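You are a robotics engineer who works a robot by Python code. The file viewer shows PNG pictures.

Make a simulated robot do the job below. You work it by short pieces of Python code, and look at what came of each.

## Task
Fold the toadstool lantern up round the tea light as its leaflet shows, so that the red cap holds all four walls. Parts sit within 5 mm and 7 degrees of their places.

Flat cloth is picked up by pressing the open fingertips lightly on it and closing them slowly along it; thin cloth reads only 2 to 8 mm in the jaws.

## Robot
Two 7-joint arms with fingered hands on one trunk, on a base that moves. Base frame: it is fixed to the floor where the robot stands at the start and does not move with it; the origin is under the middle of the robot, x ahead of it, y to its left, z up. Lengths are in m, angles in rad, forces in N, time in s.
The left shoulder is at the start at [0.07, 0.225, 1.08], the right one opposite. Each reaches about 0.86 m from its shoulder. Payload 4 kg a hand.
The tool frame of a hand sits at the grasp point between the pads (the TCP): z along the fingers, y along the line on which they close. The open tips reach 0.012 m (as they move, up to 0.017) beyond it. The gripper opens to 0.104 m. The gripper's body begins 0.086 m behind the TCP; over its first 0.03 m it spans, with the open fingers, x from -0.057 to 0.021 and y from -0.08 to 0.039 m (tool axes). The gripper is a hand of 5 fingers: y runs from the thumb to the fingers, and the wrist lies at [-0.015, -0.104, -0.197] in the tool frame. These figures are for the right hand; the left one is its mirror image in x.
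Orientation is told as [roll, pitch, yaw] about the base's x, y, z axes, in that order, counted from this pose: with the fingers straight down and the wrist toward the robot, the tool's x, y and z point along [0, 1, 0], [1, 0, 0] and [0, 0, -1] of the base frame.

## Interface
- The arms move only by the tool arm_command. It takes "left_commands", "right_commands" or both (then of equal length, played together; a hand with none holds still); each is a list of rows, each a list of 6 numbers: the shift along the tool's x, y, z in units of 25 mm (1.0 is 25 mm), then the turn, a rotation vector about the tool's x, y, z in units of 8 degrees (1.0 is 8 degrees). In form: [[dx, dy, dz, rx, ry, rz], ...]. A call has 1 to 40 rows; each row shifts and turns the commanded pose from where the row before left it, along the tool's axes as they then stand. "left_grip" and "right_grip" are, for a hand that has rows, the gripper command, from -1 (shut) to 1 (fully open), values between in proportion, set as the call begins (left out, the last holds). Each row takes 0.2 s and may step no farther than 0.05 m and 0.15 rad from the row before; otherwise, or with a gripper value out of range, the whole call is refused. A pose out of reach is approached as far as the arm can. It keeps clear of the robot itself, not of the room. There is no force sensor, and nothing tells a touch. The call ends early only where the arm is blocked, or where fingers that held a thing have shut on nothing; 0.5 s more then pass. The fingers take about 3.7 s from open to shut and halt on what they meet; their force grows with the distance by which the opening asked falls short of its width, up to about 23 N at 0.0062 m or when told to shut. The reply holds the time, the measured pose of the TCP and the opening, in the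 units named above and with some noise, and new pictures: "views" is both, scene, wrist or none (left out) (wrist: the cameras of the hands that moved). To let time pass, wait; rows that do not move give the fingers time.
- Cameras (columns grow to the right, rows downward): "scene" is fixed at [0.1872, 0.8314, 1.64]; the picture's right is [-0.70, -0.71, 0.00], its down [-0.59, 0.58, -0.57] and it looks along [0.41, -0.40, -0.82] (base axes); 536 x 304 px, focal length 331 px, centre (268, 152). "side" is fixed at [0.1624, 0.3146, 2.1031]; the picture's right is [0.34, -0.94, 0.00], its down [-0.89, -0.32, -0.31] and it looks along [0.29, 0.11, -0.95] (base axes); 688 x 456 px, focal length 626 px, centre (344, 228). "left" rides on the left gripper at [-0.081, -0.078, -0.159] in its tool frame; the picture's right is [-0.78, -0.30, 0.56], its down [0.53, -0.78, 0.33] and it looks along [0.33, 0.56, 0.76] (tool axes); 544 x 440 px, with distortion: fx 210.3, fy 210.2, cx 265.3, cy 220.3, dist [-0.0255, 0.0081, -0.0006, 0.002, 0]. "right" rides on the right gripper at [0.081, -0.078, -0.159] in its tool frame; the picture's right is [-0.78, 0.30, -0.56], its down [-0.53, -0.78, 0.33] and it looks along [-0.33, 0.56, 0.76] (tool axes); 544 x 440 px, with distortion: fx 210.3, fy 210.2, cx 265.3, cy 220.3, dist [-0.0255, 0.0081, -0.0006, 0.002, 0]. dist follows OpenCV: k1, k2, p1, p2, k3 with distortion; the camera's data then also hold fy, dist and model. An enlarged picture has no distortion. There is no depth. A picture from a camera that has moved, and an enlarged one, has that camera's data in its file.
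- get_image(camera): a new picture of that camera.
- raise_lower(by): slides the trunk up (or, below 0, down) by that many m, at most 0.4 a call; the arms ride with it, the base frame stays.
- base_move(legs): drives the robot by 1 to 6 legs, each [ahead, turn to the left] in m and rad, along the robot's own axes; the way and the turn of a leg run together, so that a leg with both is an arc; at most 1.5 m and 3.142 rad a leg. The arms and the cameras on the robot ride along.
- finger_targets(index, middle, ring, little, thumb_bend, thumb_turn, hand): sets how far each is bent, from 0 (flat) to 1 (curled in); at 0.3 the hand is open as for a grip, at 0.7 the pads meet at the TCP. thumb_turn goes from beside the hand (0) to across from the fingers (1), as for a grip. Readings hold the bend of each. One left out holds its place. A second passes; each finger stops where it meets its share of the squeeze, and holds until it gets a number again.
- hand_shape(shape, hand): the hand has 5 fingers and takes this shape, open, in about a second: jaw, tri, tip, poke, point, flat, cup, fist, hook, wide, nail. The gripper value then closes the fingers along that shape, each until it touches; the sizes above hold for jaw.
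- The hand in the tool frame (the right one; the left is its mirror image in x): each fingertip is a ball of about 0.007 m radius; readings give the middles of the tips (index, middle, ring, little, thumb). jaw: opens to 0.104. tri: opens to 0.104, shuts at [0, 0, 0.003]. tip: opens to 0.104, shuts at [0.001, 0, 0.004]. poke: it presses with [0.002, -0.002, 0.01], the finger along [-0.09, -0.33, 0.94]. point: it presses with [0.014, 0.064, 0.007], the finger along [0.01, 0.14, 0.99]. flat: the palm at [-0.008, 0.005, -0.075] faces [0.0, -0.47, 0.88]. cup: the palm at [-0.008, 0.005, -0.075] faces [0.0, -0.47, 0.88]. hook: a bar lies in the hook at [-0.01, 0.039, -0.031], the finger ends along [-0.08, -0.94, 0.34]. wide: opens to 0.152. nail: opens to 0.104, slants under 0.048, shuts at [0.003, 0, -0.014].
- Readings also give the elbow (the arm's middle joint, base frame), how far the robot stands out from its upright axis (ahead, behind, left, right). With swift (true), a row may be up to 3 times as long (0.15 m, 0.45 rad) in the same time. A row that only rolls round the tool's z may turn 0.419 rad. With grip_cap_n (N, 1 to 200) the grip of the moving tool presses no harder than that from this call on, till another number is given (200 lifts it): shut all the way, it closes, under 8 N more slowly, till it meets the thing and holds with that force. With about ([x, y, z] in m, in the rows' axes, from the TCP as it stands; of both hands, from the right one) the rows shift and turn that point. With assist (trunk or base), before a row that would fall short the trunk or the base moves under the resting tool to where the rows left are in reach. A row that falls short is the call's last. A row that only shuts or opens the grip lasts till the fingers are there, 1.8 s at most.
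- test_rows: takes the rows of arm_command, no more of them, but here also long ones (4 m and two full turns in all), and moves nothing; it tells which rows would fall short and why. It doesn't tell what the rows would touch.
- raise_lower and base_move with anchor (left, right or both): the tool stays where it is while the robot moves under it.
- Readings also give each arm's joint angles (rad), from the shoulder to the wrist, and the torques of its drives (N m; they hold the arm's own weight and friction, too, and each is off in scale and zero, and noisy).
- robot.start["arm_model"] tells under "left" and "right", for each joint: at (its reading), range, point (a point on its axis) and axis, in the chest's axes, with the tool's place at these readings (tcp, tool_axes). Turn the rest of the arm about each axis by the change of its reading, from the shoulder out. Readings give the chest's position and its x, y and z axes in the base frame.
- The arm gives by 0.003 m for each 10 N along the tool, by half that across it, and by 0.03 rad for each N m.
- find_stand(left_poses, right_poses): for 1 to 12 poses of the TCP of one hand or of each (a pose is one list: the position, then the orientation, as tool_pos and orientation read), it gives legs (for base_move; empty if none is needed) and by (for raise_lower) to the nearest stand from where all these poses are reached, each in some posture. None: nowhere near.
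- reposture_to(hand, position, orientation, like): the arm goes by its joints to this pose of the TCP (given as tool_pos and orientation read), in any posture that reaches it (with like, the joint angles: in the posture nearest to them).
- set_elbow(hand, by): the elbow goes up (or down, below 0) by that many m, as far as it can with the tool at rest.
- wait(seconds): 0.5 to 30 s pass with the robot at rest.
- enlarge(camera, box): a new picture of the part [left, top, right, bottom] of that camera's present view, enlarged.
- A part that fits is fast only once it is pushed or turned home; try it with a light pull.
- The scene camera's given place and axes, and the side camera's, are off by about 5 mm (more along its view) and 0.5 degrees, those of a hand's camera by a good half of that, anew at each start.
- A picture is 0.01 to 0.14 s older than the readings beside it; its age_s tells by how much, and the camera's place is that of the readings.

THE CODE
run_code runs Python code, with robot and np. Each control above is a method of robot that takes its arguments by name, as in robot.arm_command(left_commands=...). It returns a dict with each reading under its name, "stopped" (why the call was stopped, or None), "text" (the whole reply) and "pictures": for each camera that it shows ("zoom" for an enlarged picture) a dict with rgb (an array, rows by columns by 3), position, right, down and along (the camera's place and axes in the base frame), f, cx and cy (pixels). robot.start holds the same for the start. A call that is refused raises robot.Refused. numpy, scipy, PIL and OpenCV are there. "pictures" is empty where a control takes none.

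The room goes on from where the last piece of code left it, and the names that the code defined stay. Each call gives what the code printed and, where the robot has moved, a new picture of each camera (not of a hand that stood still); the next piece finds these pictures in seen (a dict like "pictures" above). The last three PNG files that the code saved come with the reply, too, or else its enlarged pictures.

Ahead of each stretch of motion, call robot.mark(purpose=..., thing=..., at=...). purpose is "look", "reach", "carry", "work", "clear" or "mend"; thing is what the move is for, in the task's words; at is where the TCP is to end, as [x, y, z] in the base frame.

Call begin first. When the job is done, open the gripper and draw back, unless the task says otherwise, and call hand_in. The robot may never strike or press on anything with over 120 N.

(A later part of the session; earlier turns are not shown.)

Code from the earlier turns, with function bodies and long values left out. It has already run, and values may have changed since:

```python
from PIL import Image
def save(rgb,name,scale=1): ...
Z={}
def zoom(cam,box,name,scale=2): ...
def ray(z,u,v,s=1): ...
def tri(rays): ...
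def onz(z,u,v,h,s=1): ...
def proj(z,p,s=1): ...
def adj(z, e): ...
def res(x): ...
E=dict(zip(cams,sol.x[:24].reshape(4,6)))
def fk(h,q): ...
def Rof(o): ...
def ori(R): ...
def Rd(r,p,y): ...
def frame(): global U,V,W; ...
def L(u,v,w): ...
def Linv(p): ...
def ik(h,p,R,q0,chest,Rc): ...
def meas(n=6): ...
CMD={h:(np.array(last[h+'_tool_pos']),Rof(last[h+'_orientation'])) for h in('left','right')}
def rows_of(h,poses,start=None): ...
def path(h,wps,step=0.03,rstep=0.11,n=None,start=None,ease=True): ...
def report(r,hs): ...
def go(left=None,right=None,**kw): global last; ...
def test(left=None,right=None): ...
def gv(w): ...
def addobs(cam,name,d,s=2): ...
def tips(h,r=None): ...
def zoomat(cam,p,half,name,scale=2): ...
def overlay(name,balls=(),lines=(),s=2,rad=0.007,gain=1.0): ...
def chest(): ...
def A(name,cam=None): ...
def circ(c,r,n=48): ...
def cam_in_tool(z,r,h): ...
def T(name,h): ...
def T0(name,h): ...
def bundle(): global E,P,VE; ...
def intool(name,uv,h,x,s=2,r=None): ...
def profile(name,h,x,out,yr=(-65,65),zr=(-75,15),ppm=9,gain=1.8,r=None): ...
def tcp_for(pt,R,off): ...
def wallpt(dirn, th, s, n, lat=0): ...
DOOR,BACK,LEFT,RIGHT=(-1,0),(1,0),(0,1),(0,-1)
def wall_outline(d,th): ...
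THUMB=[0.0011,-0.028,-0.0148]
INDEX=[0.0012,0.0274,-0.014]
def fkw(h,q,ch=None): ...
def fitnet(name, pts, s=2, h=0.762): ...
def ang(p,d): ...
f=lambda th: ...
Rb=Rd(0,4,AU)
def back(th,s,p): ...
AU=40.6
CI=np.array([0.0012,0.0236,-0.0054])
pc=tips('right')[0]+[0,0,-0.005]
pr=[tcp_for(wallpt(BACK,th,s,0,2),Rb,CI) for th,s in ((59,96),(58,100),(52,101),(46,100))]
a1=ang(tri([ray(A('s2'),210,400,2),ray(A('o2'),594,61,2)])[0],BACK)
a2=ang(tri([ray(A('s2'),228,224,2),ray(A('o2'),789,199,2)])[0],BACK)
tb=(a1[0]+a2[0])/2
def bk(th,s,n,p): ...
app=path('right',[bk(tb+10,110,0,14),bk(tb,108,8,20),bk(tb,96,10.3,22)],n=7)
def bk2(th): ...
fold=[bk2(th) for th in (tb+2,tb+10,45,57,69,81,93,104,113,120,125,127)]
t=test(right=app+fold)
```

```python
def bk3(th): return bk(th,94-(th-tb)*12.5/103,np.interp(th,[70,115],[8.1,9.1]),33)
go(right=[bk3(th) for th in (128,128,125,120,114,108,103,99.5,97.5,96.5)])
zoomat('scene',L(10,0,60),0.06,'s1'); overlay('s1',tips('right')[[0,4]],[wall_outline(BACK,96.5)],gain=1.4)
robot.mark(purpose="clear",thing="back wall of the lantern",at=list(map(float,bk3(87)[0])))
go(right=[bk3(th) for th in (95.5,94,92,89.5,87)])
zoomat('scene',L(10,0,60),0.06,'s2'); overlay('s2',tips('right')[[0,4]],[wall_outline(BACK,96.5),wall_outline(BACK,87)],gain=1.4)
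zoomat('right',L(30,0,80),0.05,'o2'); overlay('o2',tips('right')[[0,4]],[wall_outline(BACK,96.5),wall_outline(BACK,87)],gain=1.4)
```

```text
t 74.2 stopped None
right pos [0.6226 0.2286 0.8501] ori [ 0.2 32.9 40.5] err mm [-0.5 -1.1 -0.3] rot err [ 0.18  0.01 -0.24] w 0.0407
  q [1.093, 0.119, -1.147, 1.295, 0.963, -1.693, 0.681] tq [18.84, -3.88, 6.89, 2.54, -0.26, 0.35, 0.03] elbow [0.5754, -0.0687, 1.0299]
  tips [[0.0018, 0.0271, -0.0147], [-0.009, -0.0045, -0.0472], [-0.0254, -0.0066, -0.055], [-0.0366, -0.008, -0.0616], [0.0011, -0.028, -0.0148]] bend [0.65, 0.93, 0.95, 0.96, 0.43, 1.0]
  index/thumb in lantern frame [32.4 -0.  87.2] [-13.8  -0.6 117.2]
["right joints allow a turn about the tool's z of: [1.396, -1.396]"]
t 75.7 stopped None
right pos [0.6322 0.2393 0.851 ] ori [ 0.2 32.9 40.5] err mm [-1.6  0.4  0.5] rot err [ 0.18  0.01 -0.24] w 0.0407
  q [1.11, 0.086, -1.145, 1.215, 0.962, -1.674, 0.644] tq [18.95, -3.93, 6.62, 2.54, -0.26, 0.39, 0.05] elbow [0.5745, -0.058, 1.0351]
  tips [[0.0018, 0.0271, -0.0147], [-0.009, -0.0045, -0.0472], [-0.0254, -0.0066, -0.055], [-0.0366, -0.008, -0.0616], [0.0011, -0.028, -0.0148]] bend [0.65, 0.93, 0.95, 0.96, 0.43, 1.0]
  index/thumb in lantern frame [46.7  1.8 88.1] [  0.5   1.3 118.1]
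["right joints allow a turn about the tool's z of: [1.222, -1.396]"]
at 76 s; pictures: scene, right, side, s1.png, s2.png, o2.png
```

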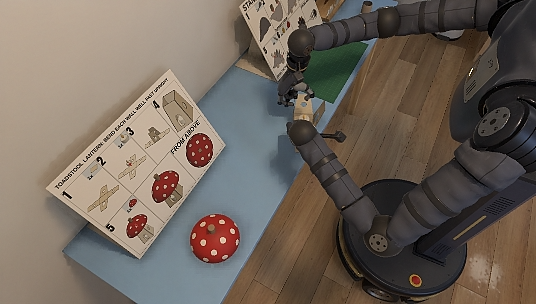

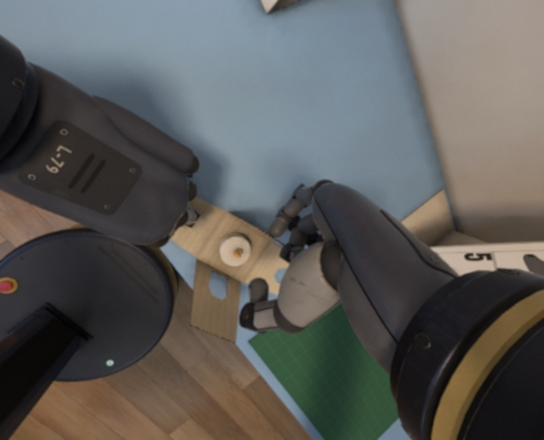

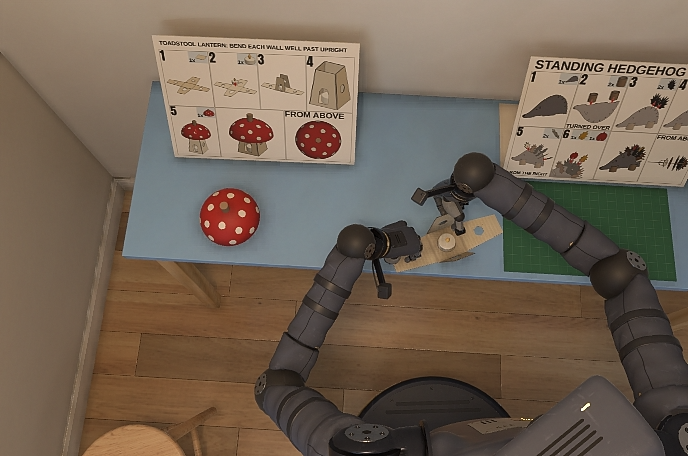

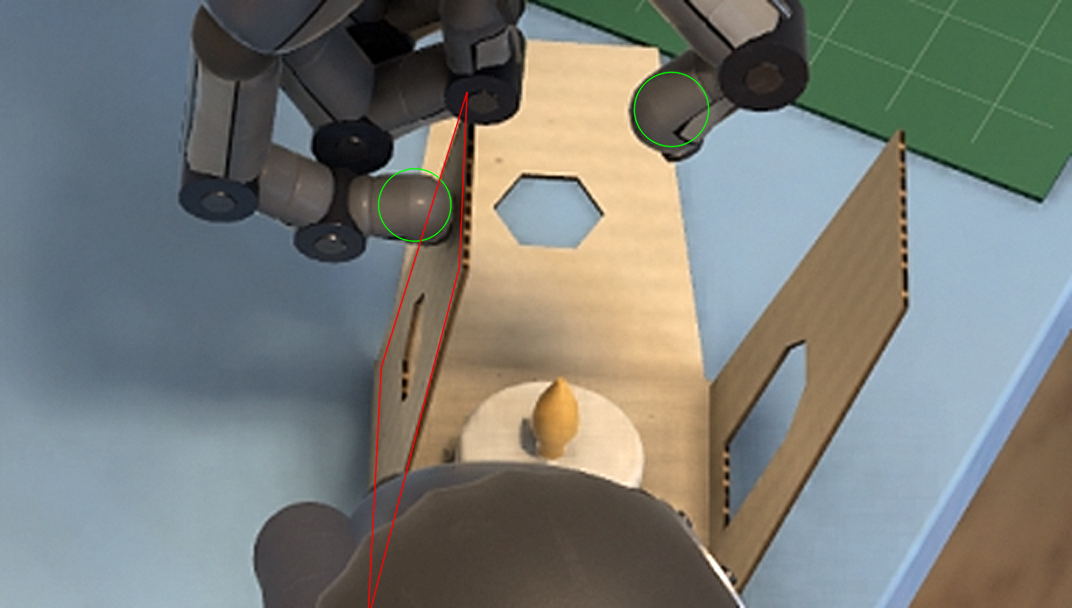

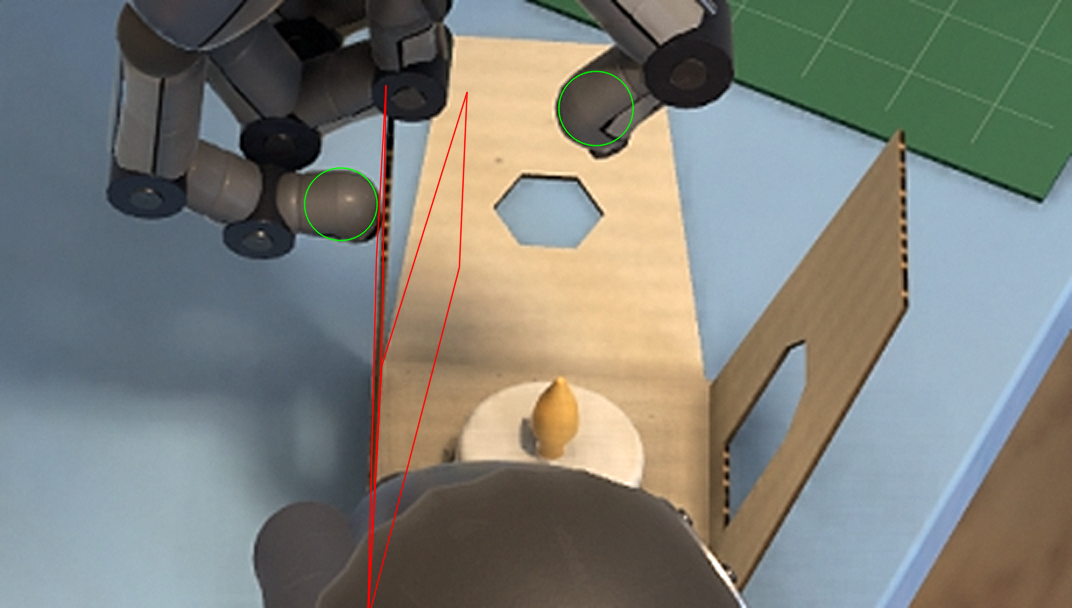

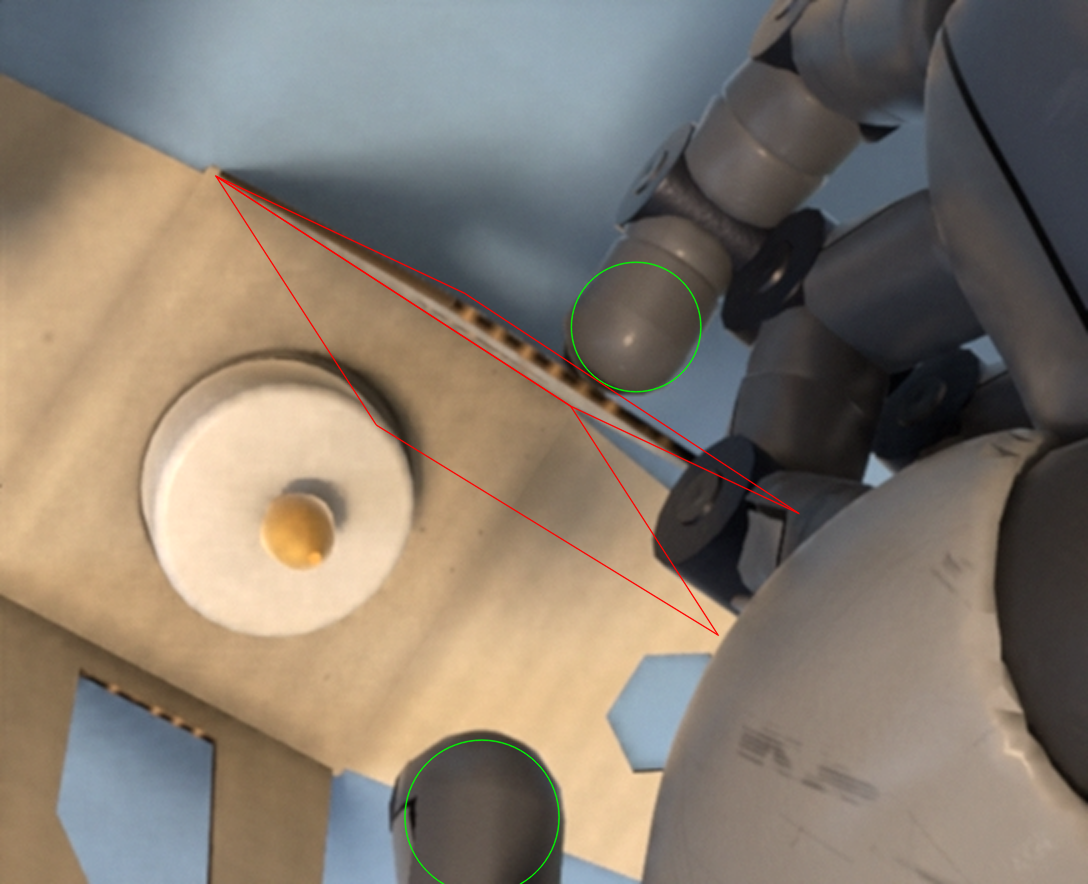

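```python
ims=[]
for ths in ((85.5,84,83),(81.5,80,79),(77,75,73)):
    go(right=[bk3(th) for th in ths])
    zoomat('scene',L(45,0,75),0.035,'s2'); overlay('s2',lines=[wall_outline(BACK,ths[-1])],gain=1.4,s=1)
    zoomat('right',L(50,0,85),0.035,'o2'); overlay('o2',lines=[wall_outline(BACK,ths[-1])],gain=1.4,s=1)
    a=np.asarray(Image.open('s2.png')); b=np.asarray(Image.open('o2.png')); ims.append(np.vstack([a,b[:,:536]]))
Image.fromarray(np.hstack(ims)).save('seq.png')
```

```text
t 76.8 stopped None
right pos [0.6386 0.2419 0.8502] ori [ 0.2 32.9 40.5] err mm [ 0.3 -0.9  0.3] rot err [ 0.18  0.01 -0.24] w 0.0407
  q [1.121, 0.068, -1.145, 1.173, 0.96, -1.662, 0.623] tq [20.03, -4.77, 6.71, 2.28, -0.22, 0.28, 0.05] elbow [0.5768, -0.0526, 1.0313]
  tips [[0.0018, 0.0271, -0.0147], [-0.009, -0.0045, -0.0472], [-0.0254, -0.0066, -0.055], [-0.0366, -0.008, -0.0616], [0.0011, -0.028, -0.0148]] bend [0.65, 0.93, 0.95, 0.96, 0.43, 1.0]
  index/thumb in lantern frame [53.2 -0.4 87.3] [  7.   -0.9 117.3]
["right joints allow a turn about the tool's z of: [1.222, -1.222]"]
t 78.0 stopped None
right pos [0.6416 0.2469 0.8488] ori [ 0.2 32.9 40.5] err mm [-1.2  0.3 -0.1] rot err [ 0.18  0.01 -0.24] w 0.0407
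  q [1.126, 0.054, -1.145, 1.141, 0.958, -1.653, 0.611] tq [20.13, -4.85, 6.59, 2.22, -0.23, 0.36, 0.01] elbow [0.5741, -0.0467, 1.039]
  tips [[0.0018, 0.0271, -0.0147], [-0.009, -0.0045, -0.0472], [-0.0254, -0.0066, -0.055], [-0.0366, -0.008, -0.0616], [0.0011, -0.028, -0.0148]] bend [0.65, 0.93, 0.95, 0.96, 0.43, 1.0]
  index/thumb in lantern frame [58.8  1.5 85.9] [ 12.6   0.9 115.9]
["right joints allow a turn about the tool's z of: [1.047, -1.222]"]
t 79.1 stopped None
right pos [0.6486 0.2517 0.8445] ori [ 0.2 32.9 40.5] err mm [-0.9 -0.6 -2. ] rot err [ 0.18  0.01 -0.24] w 0.0407
  q [1.136, 0.03, -1.145, 1.084, 0.955, -1.634, 0.583] tq [19.6, -4.36, 6.15, 2.59, -0.24, 0.38, 0.05] elbow [0.574, -0.042, 1.0393]
  tips [[0.0018, 0.0271, -0.0147], [-0.009, -0.0045, -0.0472], [-0.0254, -0.0066, -0.055], [-0.0366, -0.008, -0.0616], [0.0011, -0.028, -0.0148]] bend [0.65, 0.93, 0.95, 0.96, 0.43, 1.0]
  index/thumb in lantern frame [67.2  0.6 81.6] [ 21.    0.  111.6]
["right joints allow a turn about the tool's z of: [1.047, -1.047]"]
at 79 s; pictures: scene, right, side, s2.png, o2.png, seq.png
```

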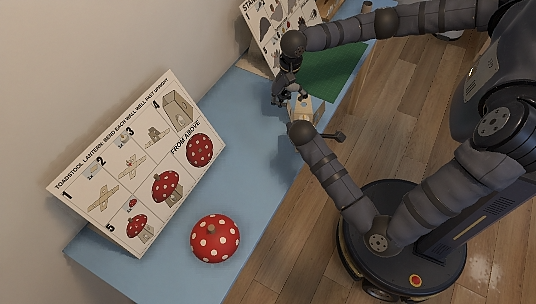

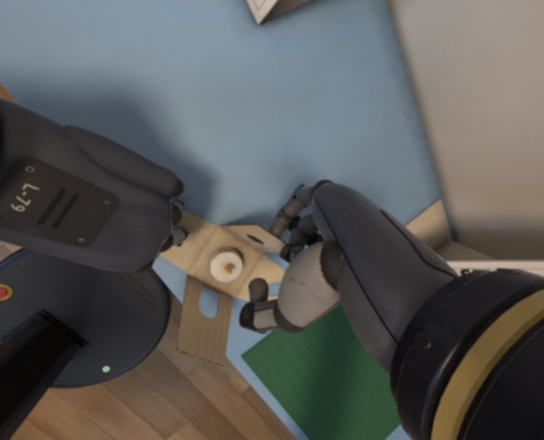

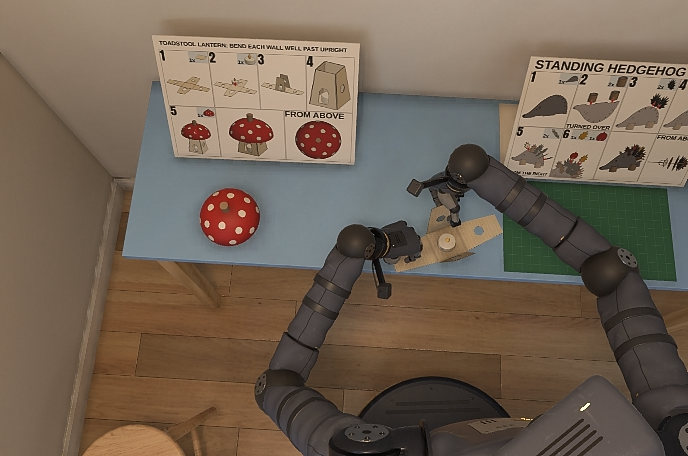

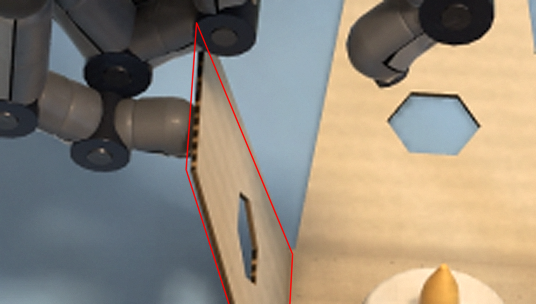

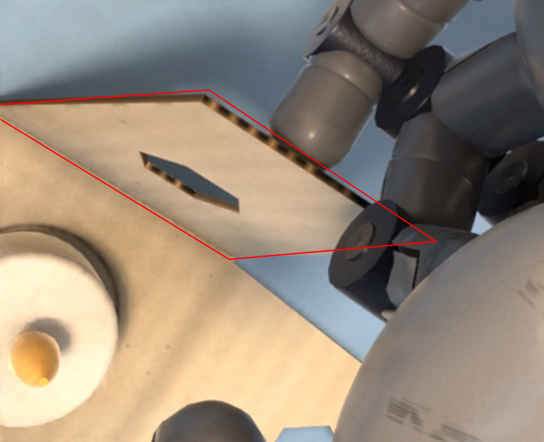

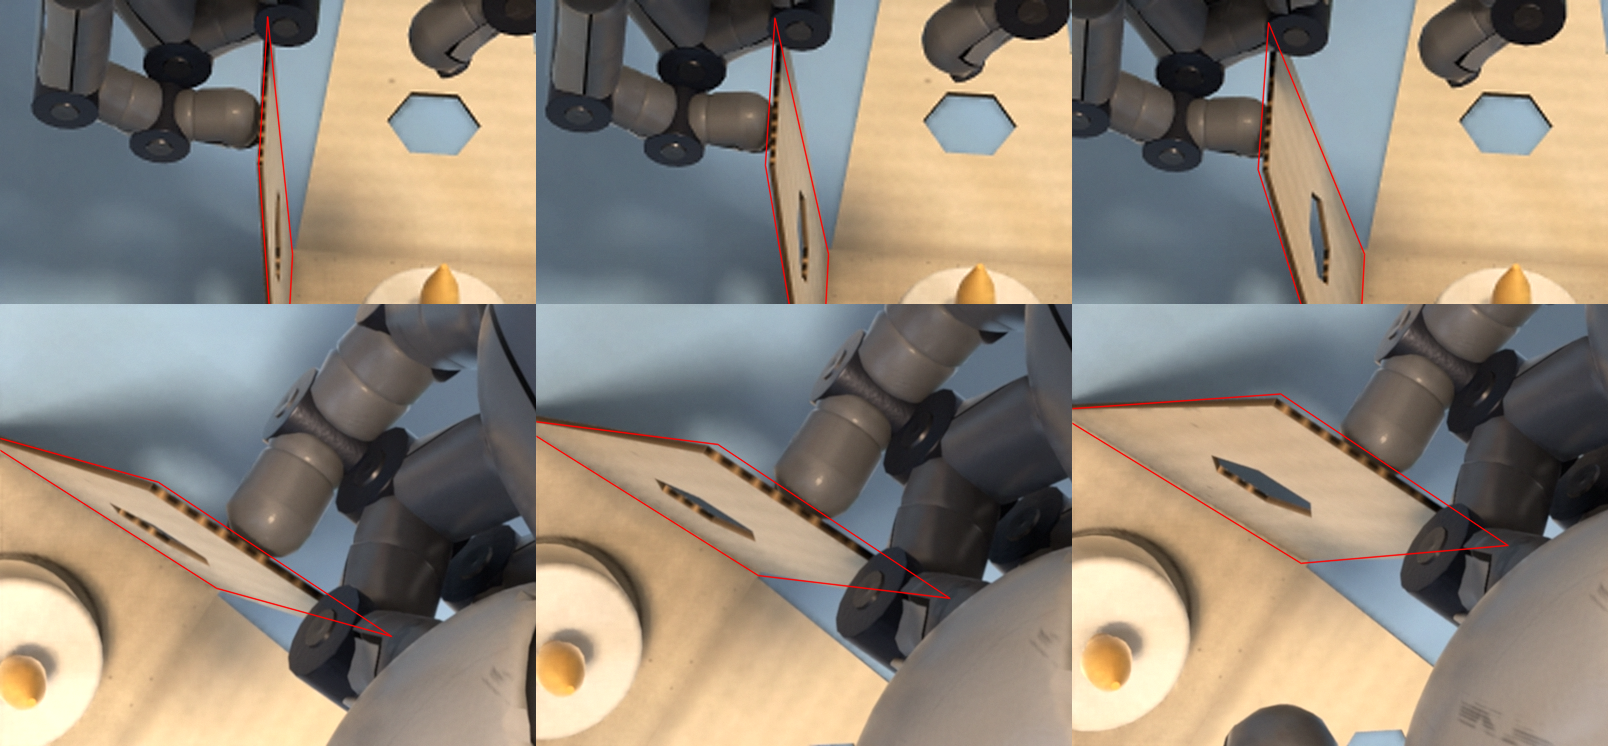

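```python
robot.mark(purpose="work",thing="back wall of the lantern",at=list(map(float,bk3(128)[0])))
go(right=[bk3(th) for th in (79,90,102,113,121,126,128)])
last=robot.wait(seconds=12)
zoomat('left',L(0,0,40),0.05,'o3'); overlay('o3',lines=[wall_outline(BACK,128),wall_outline(DOOR,74)],gain=1.3)
robot.mark(purpose="clear",thing="back wall of the lantern",at=list(map(float,bk3(70)[0])))
go(right=[bk3(th) for th in (124,116,107,99,92,86,81,76,72,68)])
zoomat('scene',L(10,0,60),0.06,'s2'); overlay('s2',lines=[wall_outline(BACK,90),wall_outline(BACK,80),wall_outline(DOOR,74)],gain=1.4)
zoomat('right',L(30,0,70),0.06,'o2'); overlay('o2',lines=[wall_outline(BACK,90),wall_outline(BACK,80)],gain=1.4)
```

```text
t 80.9 stopped None
right pos [0.5912 0.2012 0.8347] ori [ 0.2 32.9 40.5] err mm [-0.  -1.2  0.3] rot err [ 0.18  0.01 -0.24] w 0.0407
  q [1.019, 0.204, -1.169, 1.487, 0.951, -1.71, 0.773] tq [18.33, -4.38, 7.16, 2.08, -0.16, 0.29, -0.02] elbow [0.5741, -0.0998, 1.0055]
  tips [[0.0018, 0.0271, -0.0147], [-0.009, -0.0045, -0.0472], [-0.0254, -0.0066, -0.055], [-0.0366, -0.008, -0.0616], [0.0011, -0.028, -0.0148]] bend [0.65, 0.93, 0.95, 0.96, 0.43, 1.0]
  index/thumb in lantern frame [-9.2 -0.4 71.8] [-55.5  -1.  101.8]
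["right joints allow a turn about the tool's z of: [1.571, -1.92]"]
t 95.2 stopped None
right pos [0.6543 0.2558 0.8443] ori [ 0.2 33.1 40.6] err mm [-0.6 -1.2  0.4] rot err [ 0.07  0.21 -0.1 ] w 0.0405
  q [1.148, 0.01, -1.145, 1.028, 0.958, -1.618, 0.555] tq [20.15, -4.27, 6.11, 2.69, -0.28, 0.4, 0.04] elbow [0.5714, -0.0356, 1.0419]
  tips [[0.0018, 0.0271, -0.0147], [-0.009, -0.0045, -0.0472], [-0.0254, -0.0066, -0.055], [-0.0366, -0.008, -0.0616], [0.0011, -0.028, -0.0148]] bend [0.65, 0.93, 0.95, 0.96, 0.43, 1.0]
  index/thumb in lantern frame [74.2  0.1 81.3] [ 28.1  -0.7 111.5]
["right joints allow a turn about the tool's z of: [0.873, -1.047]"]
at 95 s; pictures: scene, right, side, o3.png, s2.png, o2.png
```

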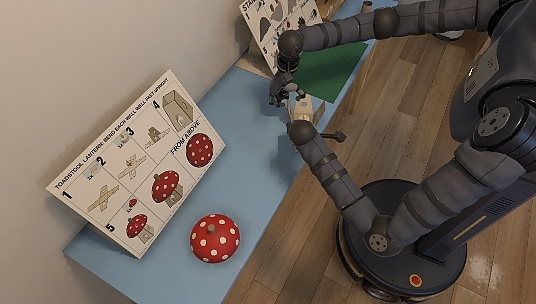

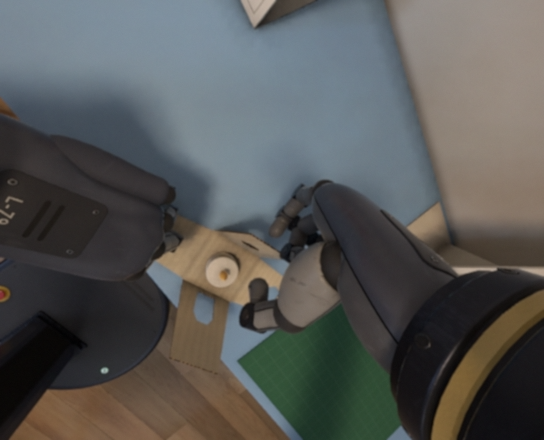

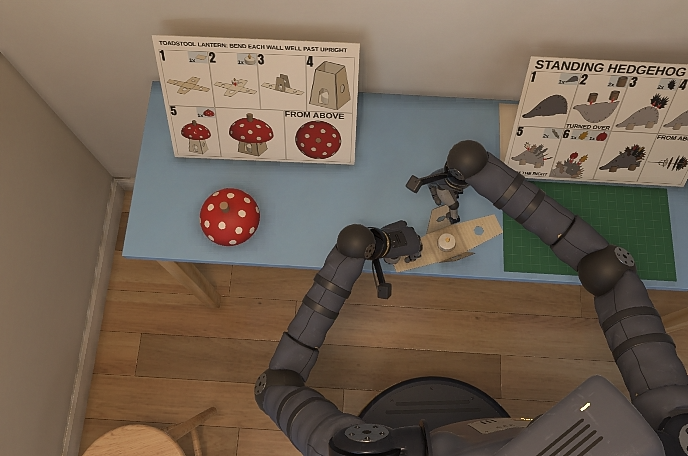

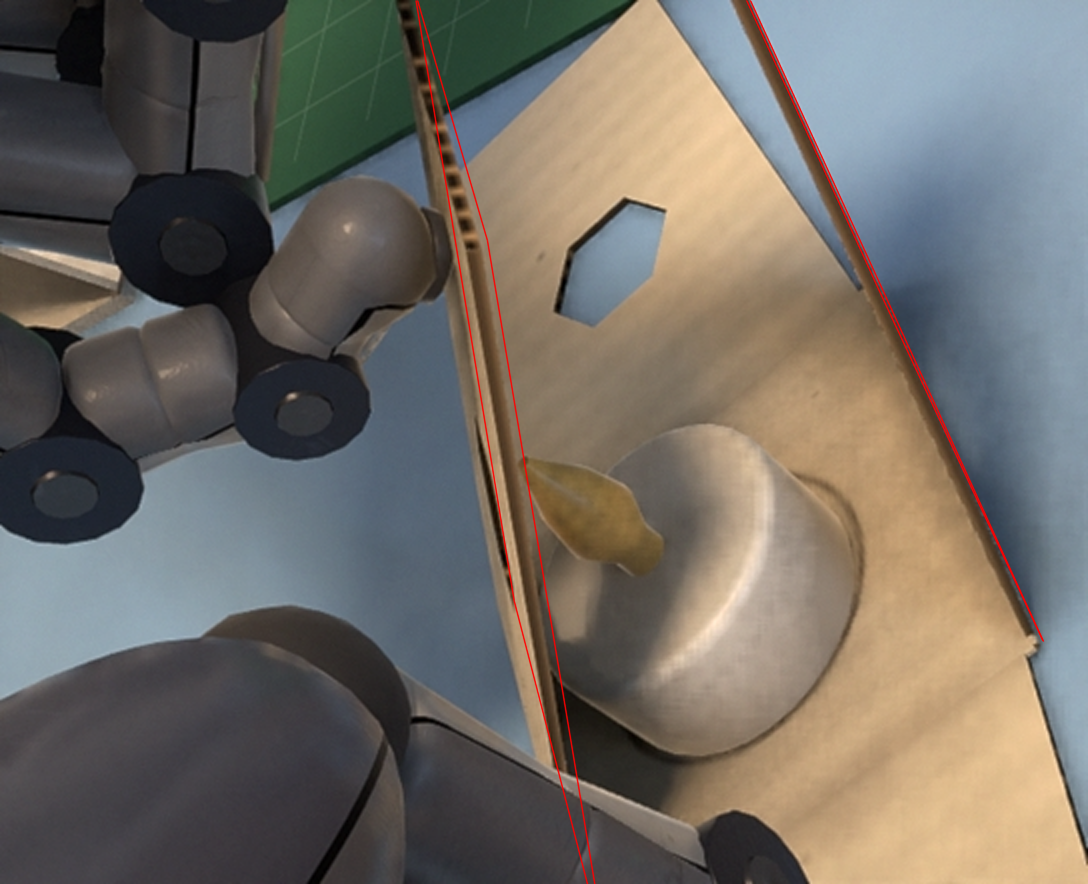

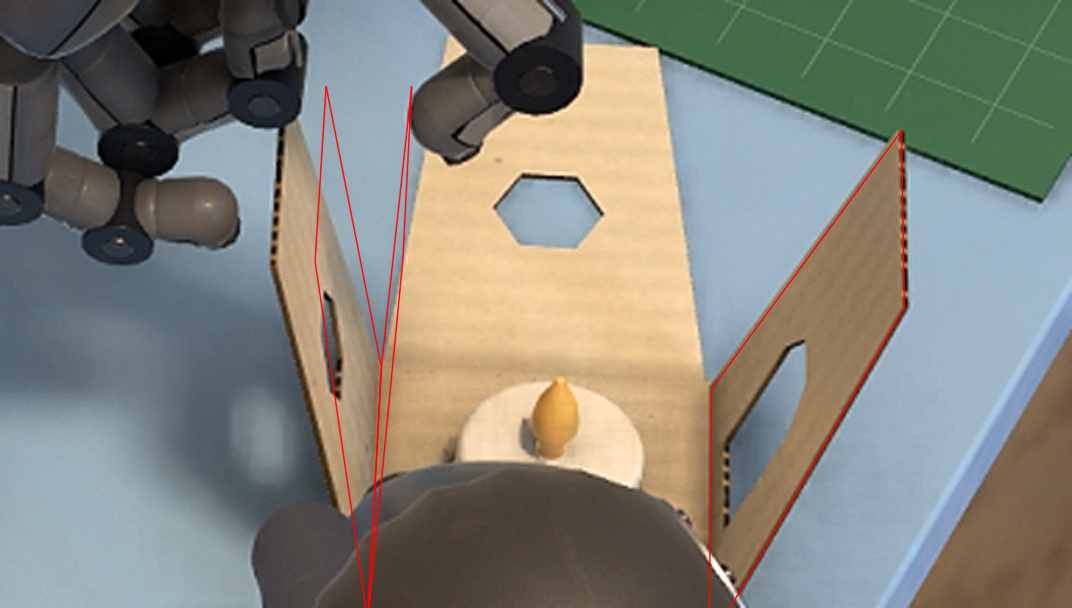

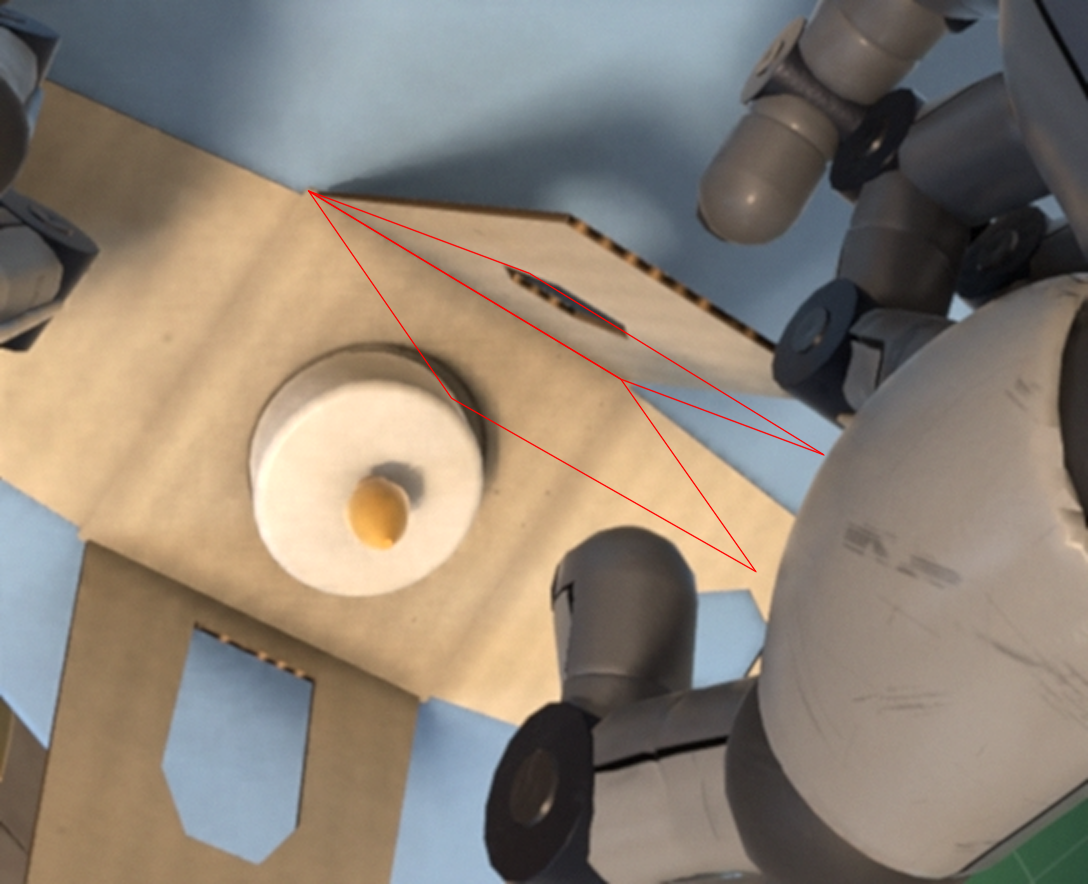

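```python
print(ang(tri([ray(A('s2'),273,263,2),ray(A('o2'),570,217,2)])[0],BACK))
pc=tips('right')[4]
zoomat('left',pc,0.024,'o1'); overlay('o1',[pc],gain=1.8)
zoomat('right',pc,0.024,'o2'); overlay('o2',[pc],gain=1.8)
zoomat('side',pc,0.05,'s1'); overlay('s1',[pc],gain=1.8)
```

```text
(75.0, 94.1, array([58.9, 21.4, 91.6]))
at 95 s; pictures: o1.png, o2.png, s1.png
```

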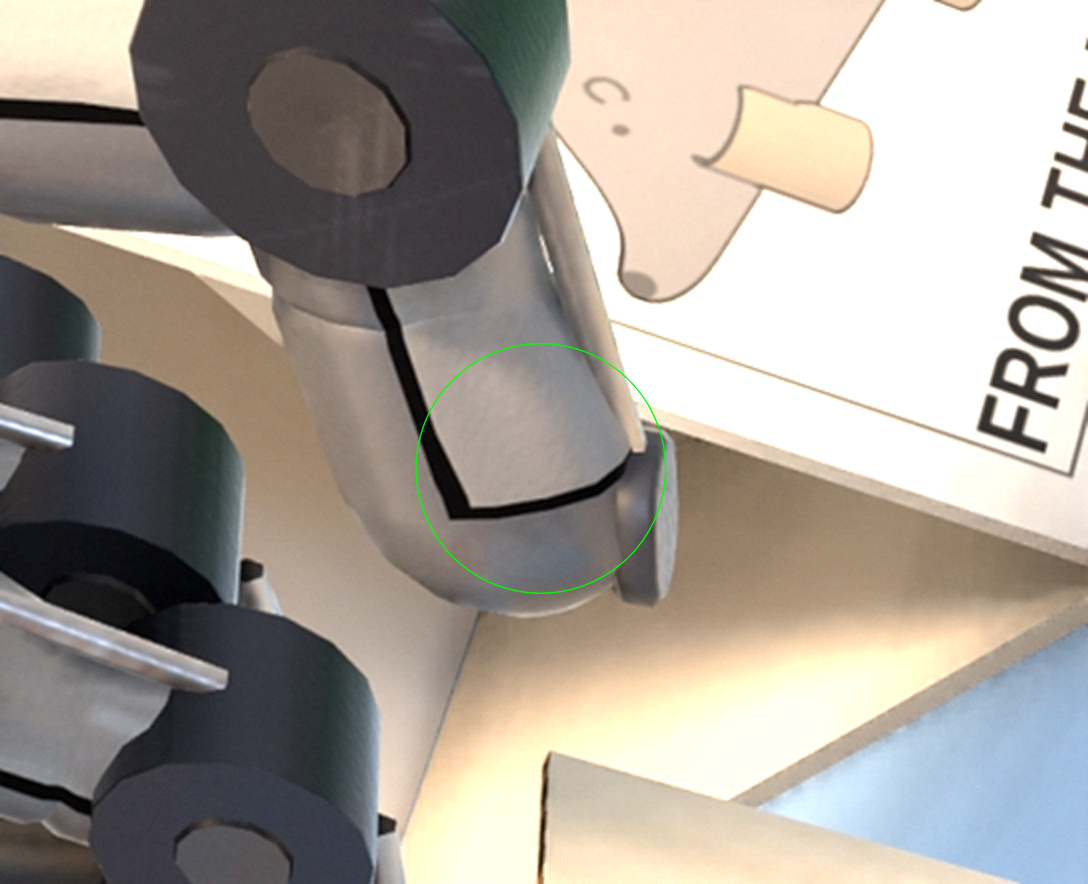

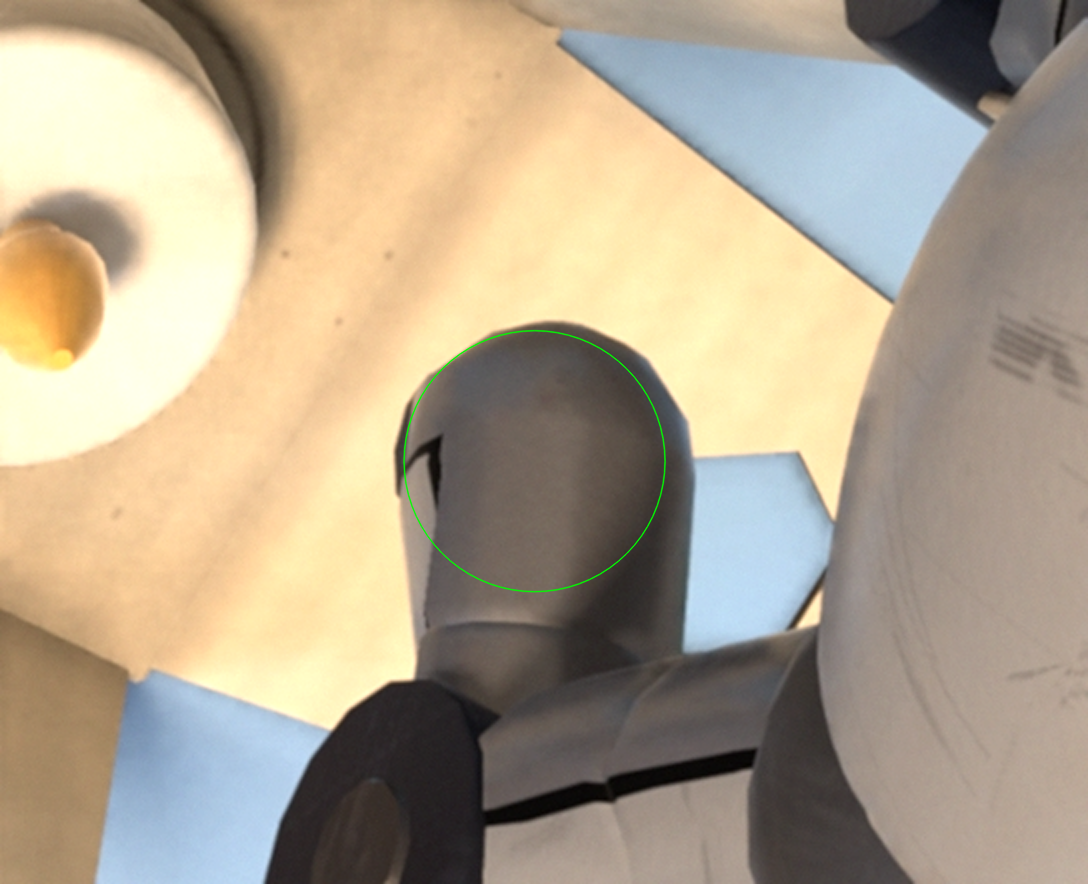

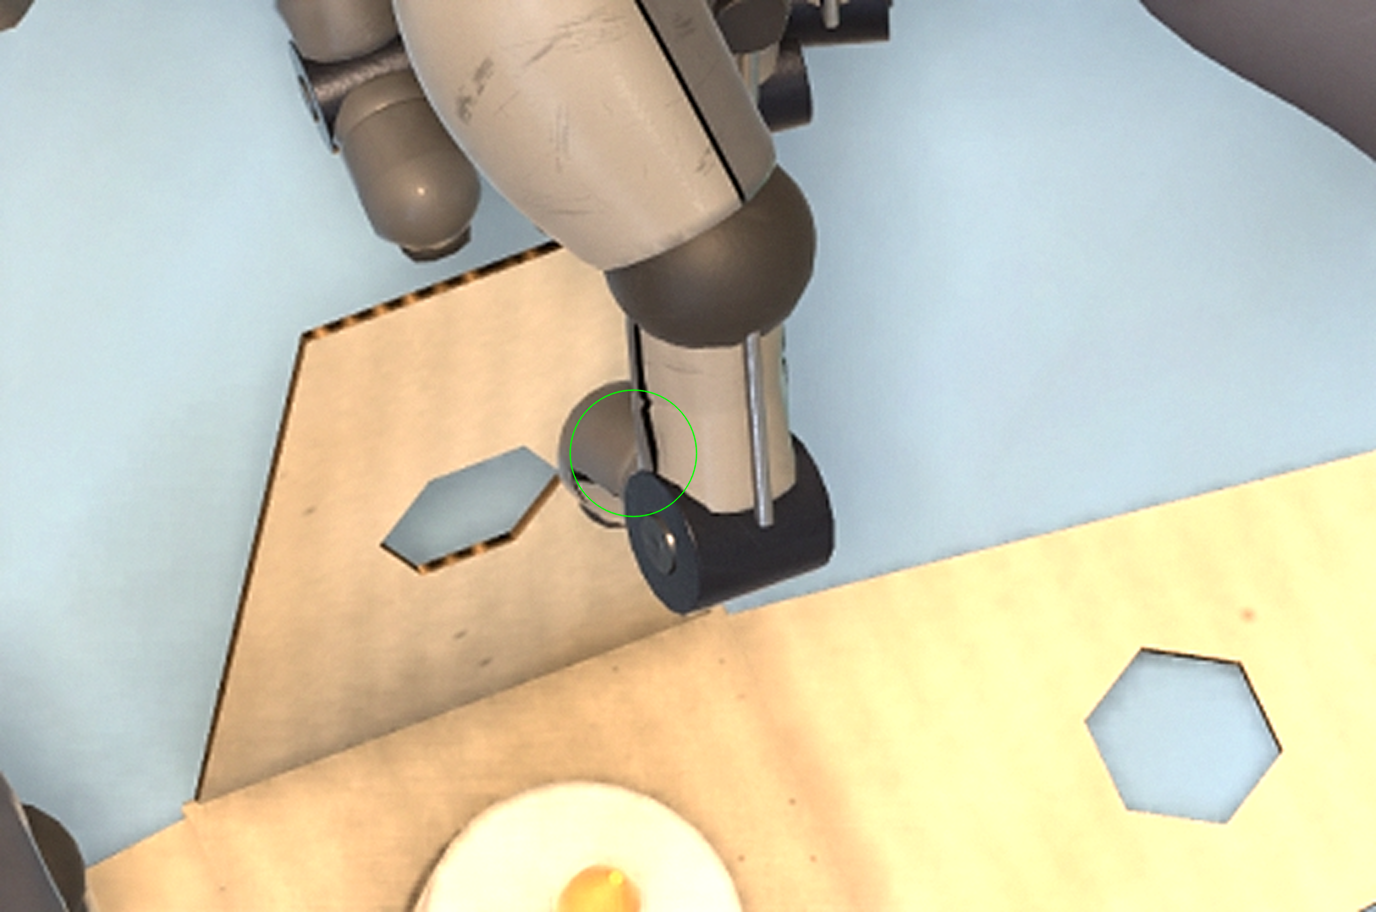

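```python
Rn=Rof(last['right_orientation']); pn=np.array(last['right_tool_pos'])
def tr(name,uv): o,d=ray(A(name),*uv,2); return Rn.T@(o-pn),Rn.T@d
Ro=Rd(0.1,-32.8,41.4); po=np.array([0.5122,0.1367,0.7734])
def old(name,px):
    o=Ro.T@(A(name)['position']-po); q=np.array([1,px[0]/9-65,px[1]/9-75])/1000; return o,(q-o)/np.linalg.norm(q-o)
hub=tri([tr('o1',(329,121)),tr('o2',(361,846)),tr('s1',(654,545)),old('n1',(82,515)),old('n2',(78,532))]); print('hub',hub[0]*1000,hub[1])
ball=tri([tr('o1',(505,465)),tr('o2',(548,468)),tr('s1',(632,455)),old('n1',(342,540)),old('n2',(332,540))]); print('ball',ball[0]*1000,ball[1])
nc=tri([tr('o1',(662,515)),old('n1',(338,615)),old('n2',(330,615))]); print('nail centre',nc[0]*1000,nc[1])
nt=tri([tr('o1',(655,602)),old('n1',(385,620)),old('n2',(375,620))]); print('nail tip',nt[0]*1000,nt[1])
print('view dirs',tr('o1',(655,602))[1],old('n1',(385,620))[1],old('n2',(375,620))[1])
it=tri([tr('s1',(435,257)),old('n1',(797,635)),old('n2',(790,647))]); ib=tri([tr('s1',(415,183)),old('n1',(825,560)),old('n2',(808,565))]); print('index nail',it[0]*1000,it[1],ib[0]*1000,ib[1])
```

```text
hub [  7.6582 -49.9165 -21.4359] [1.1, 0.8, 0.8, 1.1, 0.1]
ball [  0.9533 -27.9223 -15.3568] [1.2, 0.5, 0.8, 0.9, 0.3]
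nail centre [  2.4981 -26.599   -8.0854] [0.8, 0.8, 0.3]
nail tip [  3.1342 -20.9859  -8.1894] [1.2, 1.2, 0.3]
view dirs [-0.8227  0.5678 -0.0275] [-0.7109 -0.6053  0.3581] [-0.6299 -0.5771  0.5198]
index nail [ 2.4722 24.6028 -5.2585] [0.8, 0.1, 0.7] [  2.7986  27.4325 -14.2168] [0.9, 0.7, 0.9]
at 95 s; pictures: none, as the robot has not moved
```

```python
zs=adj(Z['side_net'],E['side']); m1=Linv(onz(zs,1066,640,0.763,2)); m2=Linv(onz(zs,1053,5,0.763,2)); print(m1,m2,[ (u,round(np.interp(u,[m1[0],m2[0]],[m1[1],m2[1]]),1)) for u in (-23,0,5,10,15)])
zoomat('side',L(0,-20,0),0.1,'s1'); overlay('s1',lines=[wall_outline(d,0) for d in (LEFT,RIGHT)]+[wall_outline(DOOR,74),wall_outline(BACK,75)])
CT_=np.array([0.0025,-0.022,-0.0077]); YR=AU+90
def rw(th,s,p,lat=9): return tcp_for(wallpt(RIGHT,th,s,0,lat),Rd(0,p,YR),CT_)
print(Linv(wallpt(RIGHT,0,95,0,9)))
p0,R_0=CMD['right']
wp=[(p0+U*0.004+W*0.032,Rd(0,28,AU+3)),tcp_for(L(22,-45,135),Rd(0,16,AU+35),CT_),tcp_for(L(10,-125,80),Rd(0,8,AU+80),CT_),tcp_for(L(9,-136,25),Rd(0,8,YR),CT_)]
pr=path('right',wp,step=0.028,rstep=0.125)
def rp(th,s,n,p,lat=0): return tcp_for(wallpt(RIGHT,th,s,n,lat),Rd(0,p,YR),THUMB)
t=test(right=pr+[rw(0,95,8),rw(30,94,10),rw(55,93,14),rw(78,92,20),rp(45,108,0,0),rp(33,92,10,-15),rp(60,88,9,-22),rp(90,84,9,-33),rp(110,81,9,-40),rp(129,78,9,-45)])
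```

```text
[-104.6826  -92.3251    2.5   ] [  92.2072 -181.2638    2.5   ] [(-23, np.float64(-129.2)), (0, np.float64(-139.6)), (5, np.float64(-141.9)), (10, np.float64(-144.1)), (15, np.float64(-146.4))]
[   9.   -129.5     0.75]
28 rows: every row is in reach
right fingertips at the last pose, as now bent (base frame): [[0.588, 0.264, 0.866], [0.626, 0.236, 0.867], [0.643, 0.241, 0.871], [0.655, 0.244, 0.875], [0.615, 0.234, 0.828]]
at 95 s; pictures: scene, side, s1.png
```

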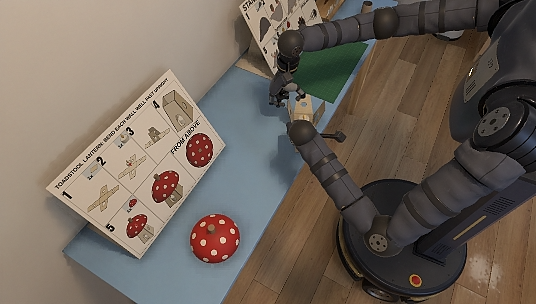

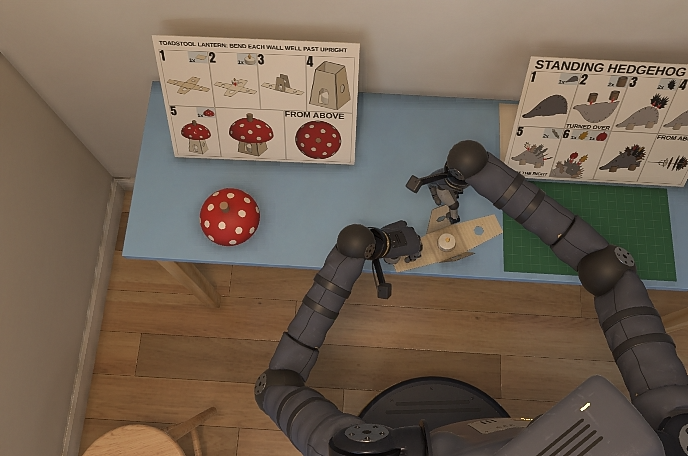

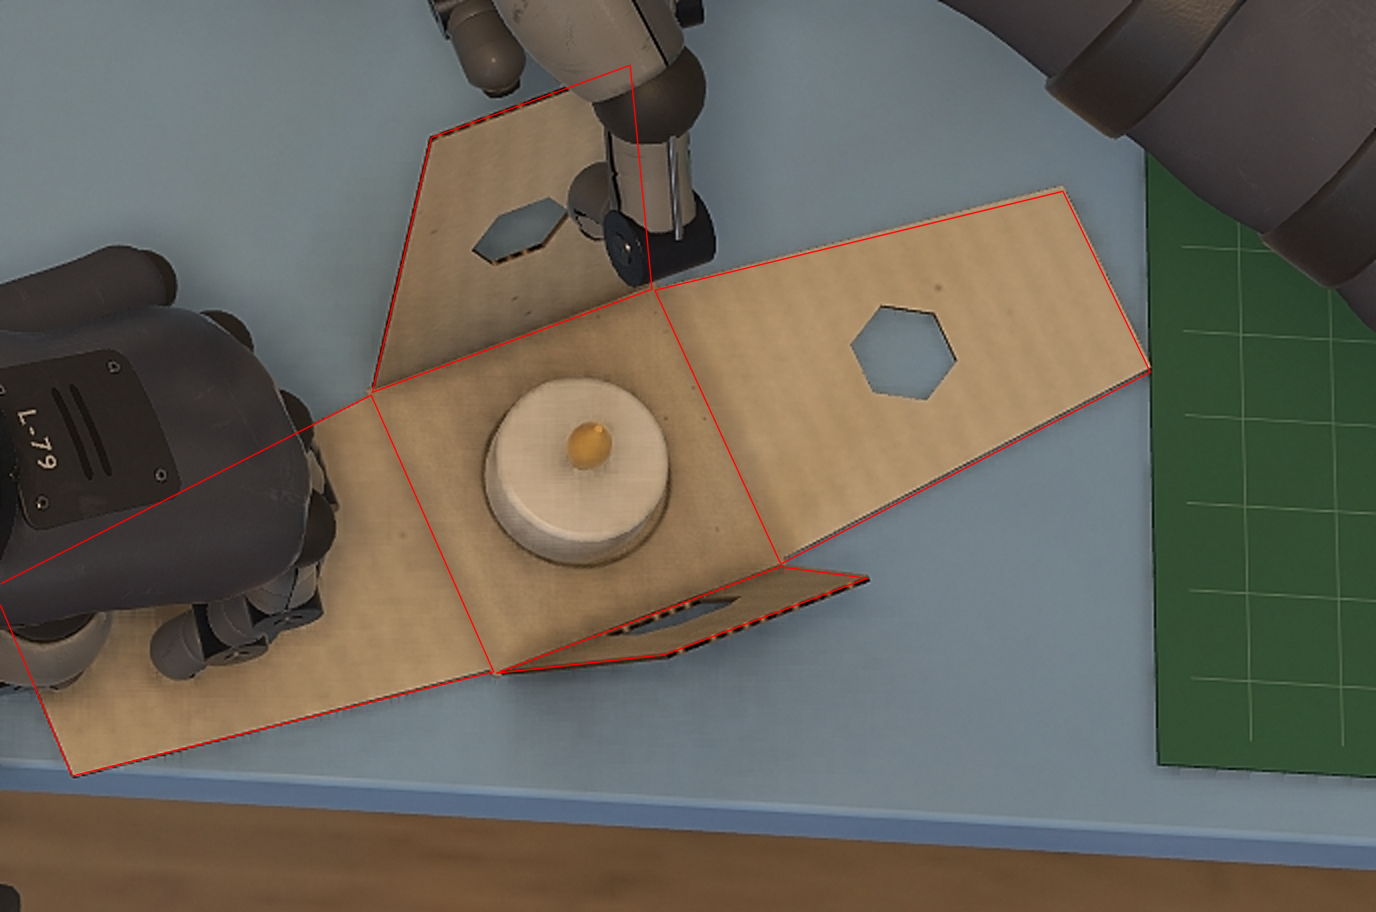

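```python
wp[-1]=tcp_for(L(13,-135,20),Rd(0,8,YR),CT_); wp[-2]=tcp_for(L(13,-124,78),Rd(0,8,AU+80),CT_)
pr=path('right',wp,step=0.028,rstep=0.125)
robot.mark(purpose="reach",thing="right wall of the lantern",at=list(map(float,rw(0,95,8,13)[0])))
go(right=pr)
last=robot.finger_targets(index=0.93,hand='right'); report(last,['right','left'])
zoomat('left',L(13,-125,15),0.05,'o1'); overlay('o1',tips('right')[[4]],[wall_outline(RIGHT,0)],gain=1.6)
zoomat('right',L(13,-125,5),0.04,'o2'); overlay('o2',tips('right')[[4]],[wall_outline(RIGHT,0)],gain=1.6)
zoomat('scene',L(13,-125,15),0.05,'s2'); overlay('s2',tips('right')[[4]],[wall_outline(RIGHT,0)],gain=1.6)
```

```text
t 99.4 stopped None
right pos [0.7061 0.1513 0.7713] ori [  0.1   7.9 130.5] err mm [-0.2 -0.8  1.5] rot err [ 0.03  0.1  -0.15] w 0.0405
  q [0.988, 0.328, -1.063, 1.054, 1.452, -1.414, -1.361] tq [19.0, -1.96, 6.55, 2.7, 0.19, 0.39, 0.05] elbow [0.5773, -0.1435, 1.0066]
  tips [[0.0018, 0.0271, -0.0147], [-0.009, -0.0045, -0.0472], [-0.0254, -0.0066, -0.055], [-0.0366, -0.008, -0.0616], [0.0011, -0.028, -0.0148]] bend [0.65, 0.93, 0.95, 0.96, 0.43, 1.0]
  index/thumb in lantern frame [ 13.1 -85.9  21.6] [  13.6 -140.4   29.3]
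["right joints allow a turn about the tool's z of: [3.316, -0.873]"]
t 100.6 stopped None
right pos [0.7064 0.1511 0.7713] ori [  0.1   7.9 130.3] err mm [ 0.1 -1.   1.5] rot err [ 0.03  0.1  -0.26] w 0.017
  q [0.988, 0.328, -1.063, 1.054, 1.452, -1.414, -1.36] tq [19.58, -2.25, 6.46, 2.48, 0.26, 0.36, 0.02] elbow [0.5784, -0.1431, 1.0059]
  tips [[0.0059, 0.0014, -0.0282], [-0.009, -0.0045, -0.0472], [-0.0254, -0.0066, -0.055], [-0.0366, -0.008, -0.0616], [0.0011, -0.028, -0.0148]] bend [0.82, 0.93, 0.95, 0.96, 0.43, 1.0]
  index/thumb in lantern frame [   9.  -109.8   38.5] [  13.7 -140.8   29.3]
left pos [0.5494 0.3151 0.7743] ori [  0.2  -0.1 -48.9] err mm [0.3 1.  5.6] rot err [ 0.11 -0.21 -0.13] w 0.0146
  q [0.375, 0.494, -0.499, 1.765, 1.019, -1.325, -0.67] tq [7.96, 3.44, 1.83, 4.28, -0.3, -0.01, -0.05] elbow [0.1911, 0.445, 0.9023]
  tips [[-0.01, 0.0131, 0.0043], [0.0091, 0.0138, 0.0036], [0.0255, -0.0072, -0.0554], [0.0368, -0.0077, -0.0627], [-0.0006, -0.0141, 0.0029]] bend [0.66, 0.65, 0.95, 0.96, 0.64, 1.0]
  index/thumb in lantern frame [-7.5 98.4  9.5] [  1.7 125.7  10.9]
at 101 s; pictures: scene, right, side, o1.png, o2.png, s2.png
```

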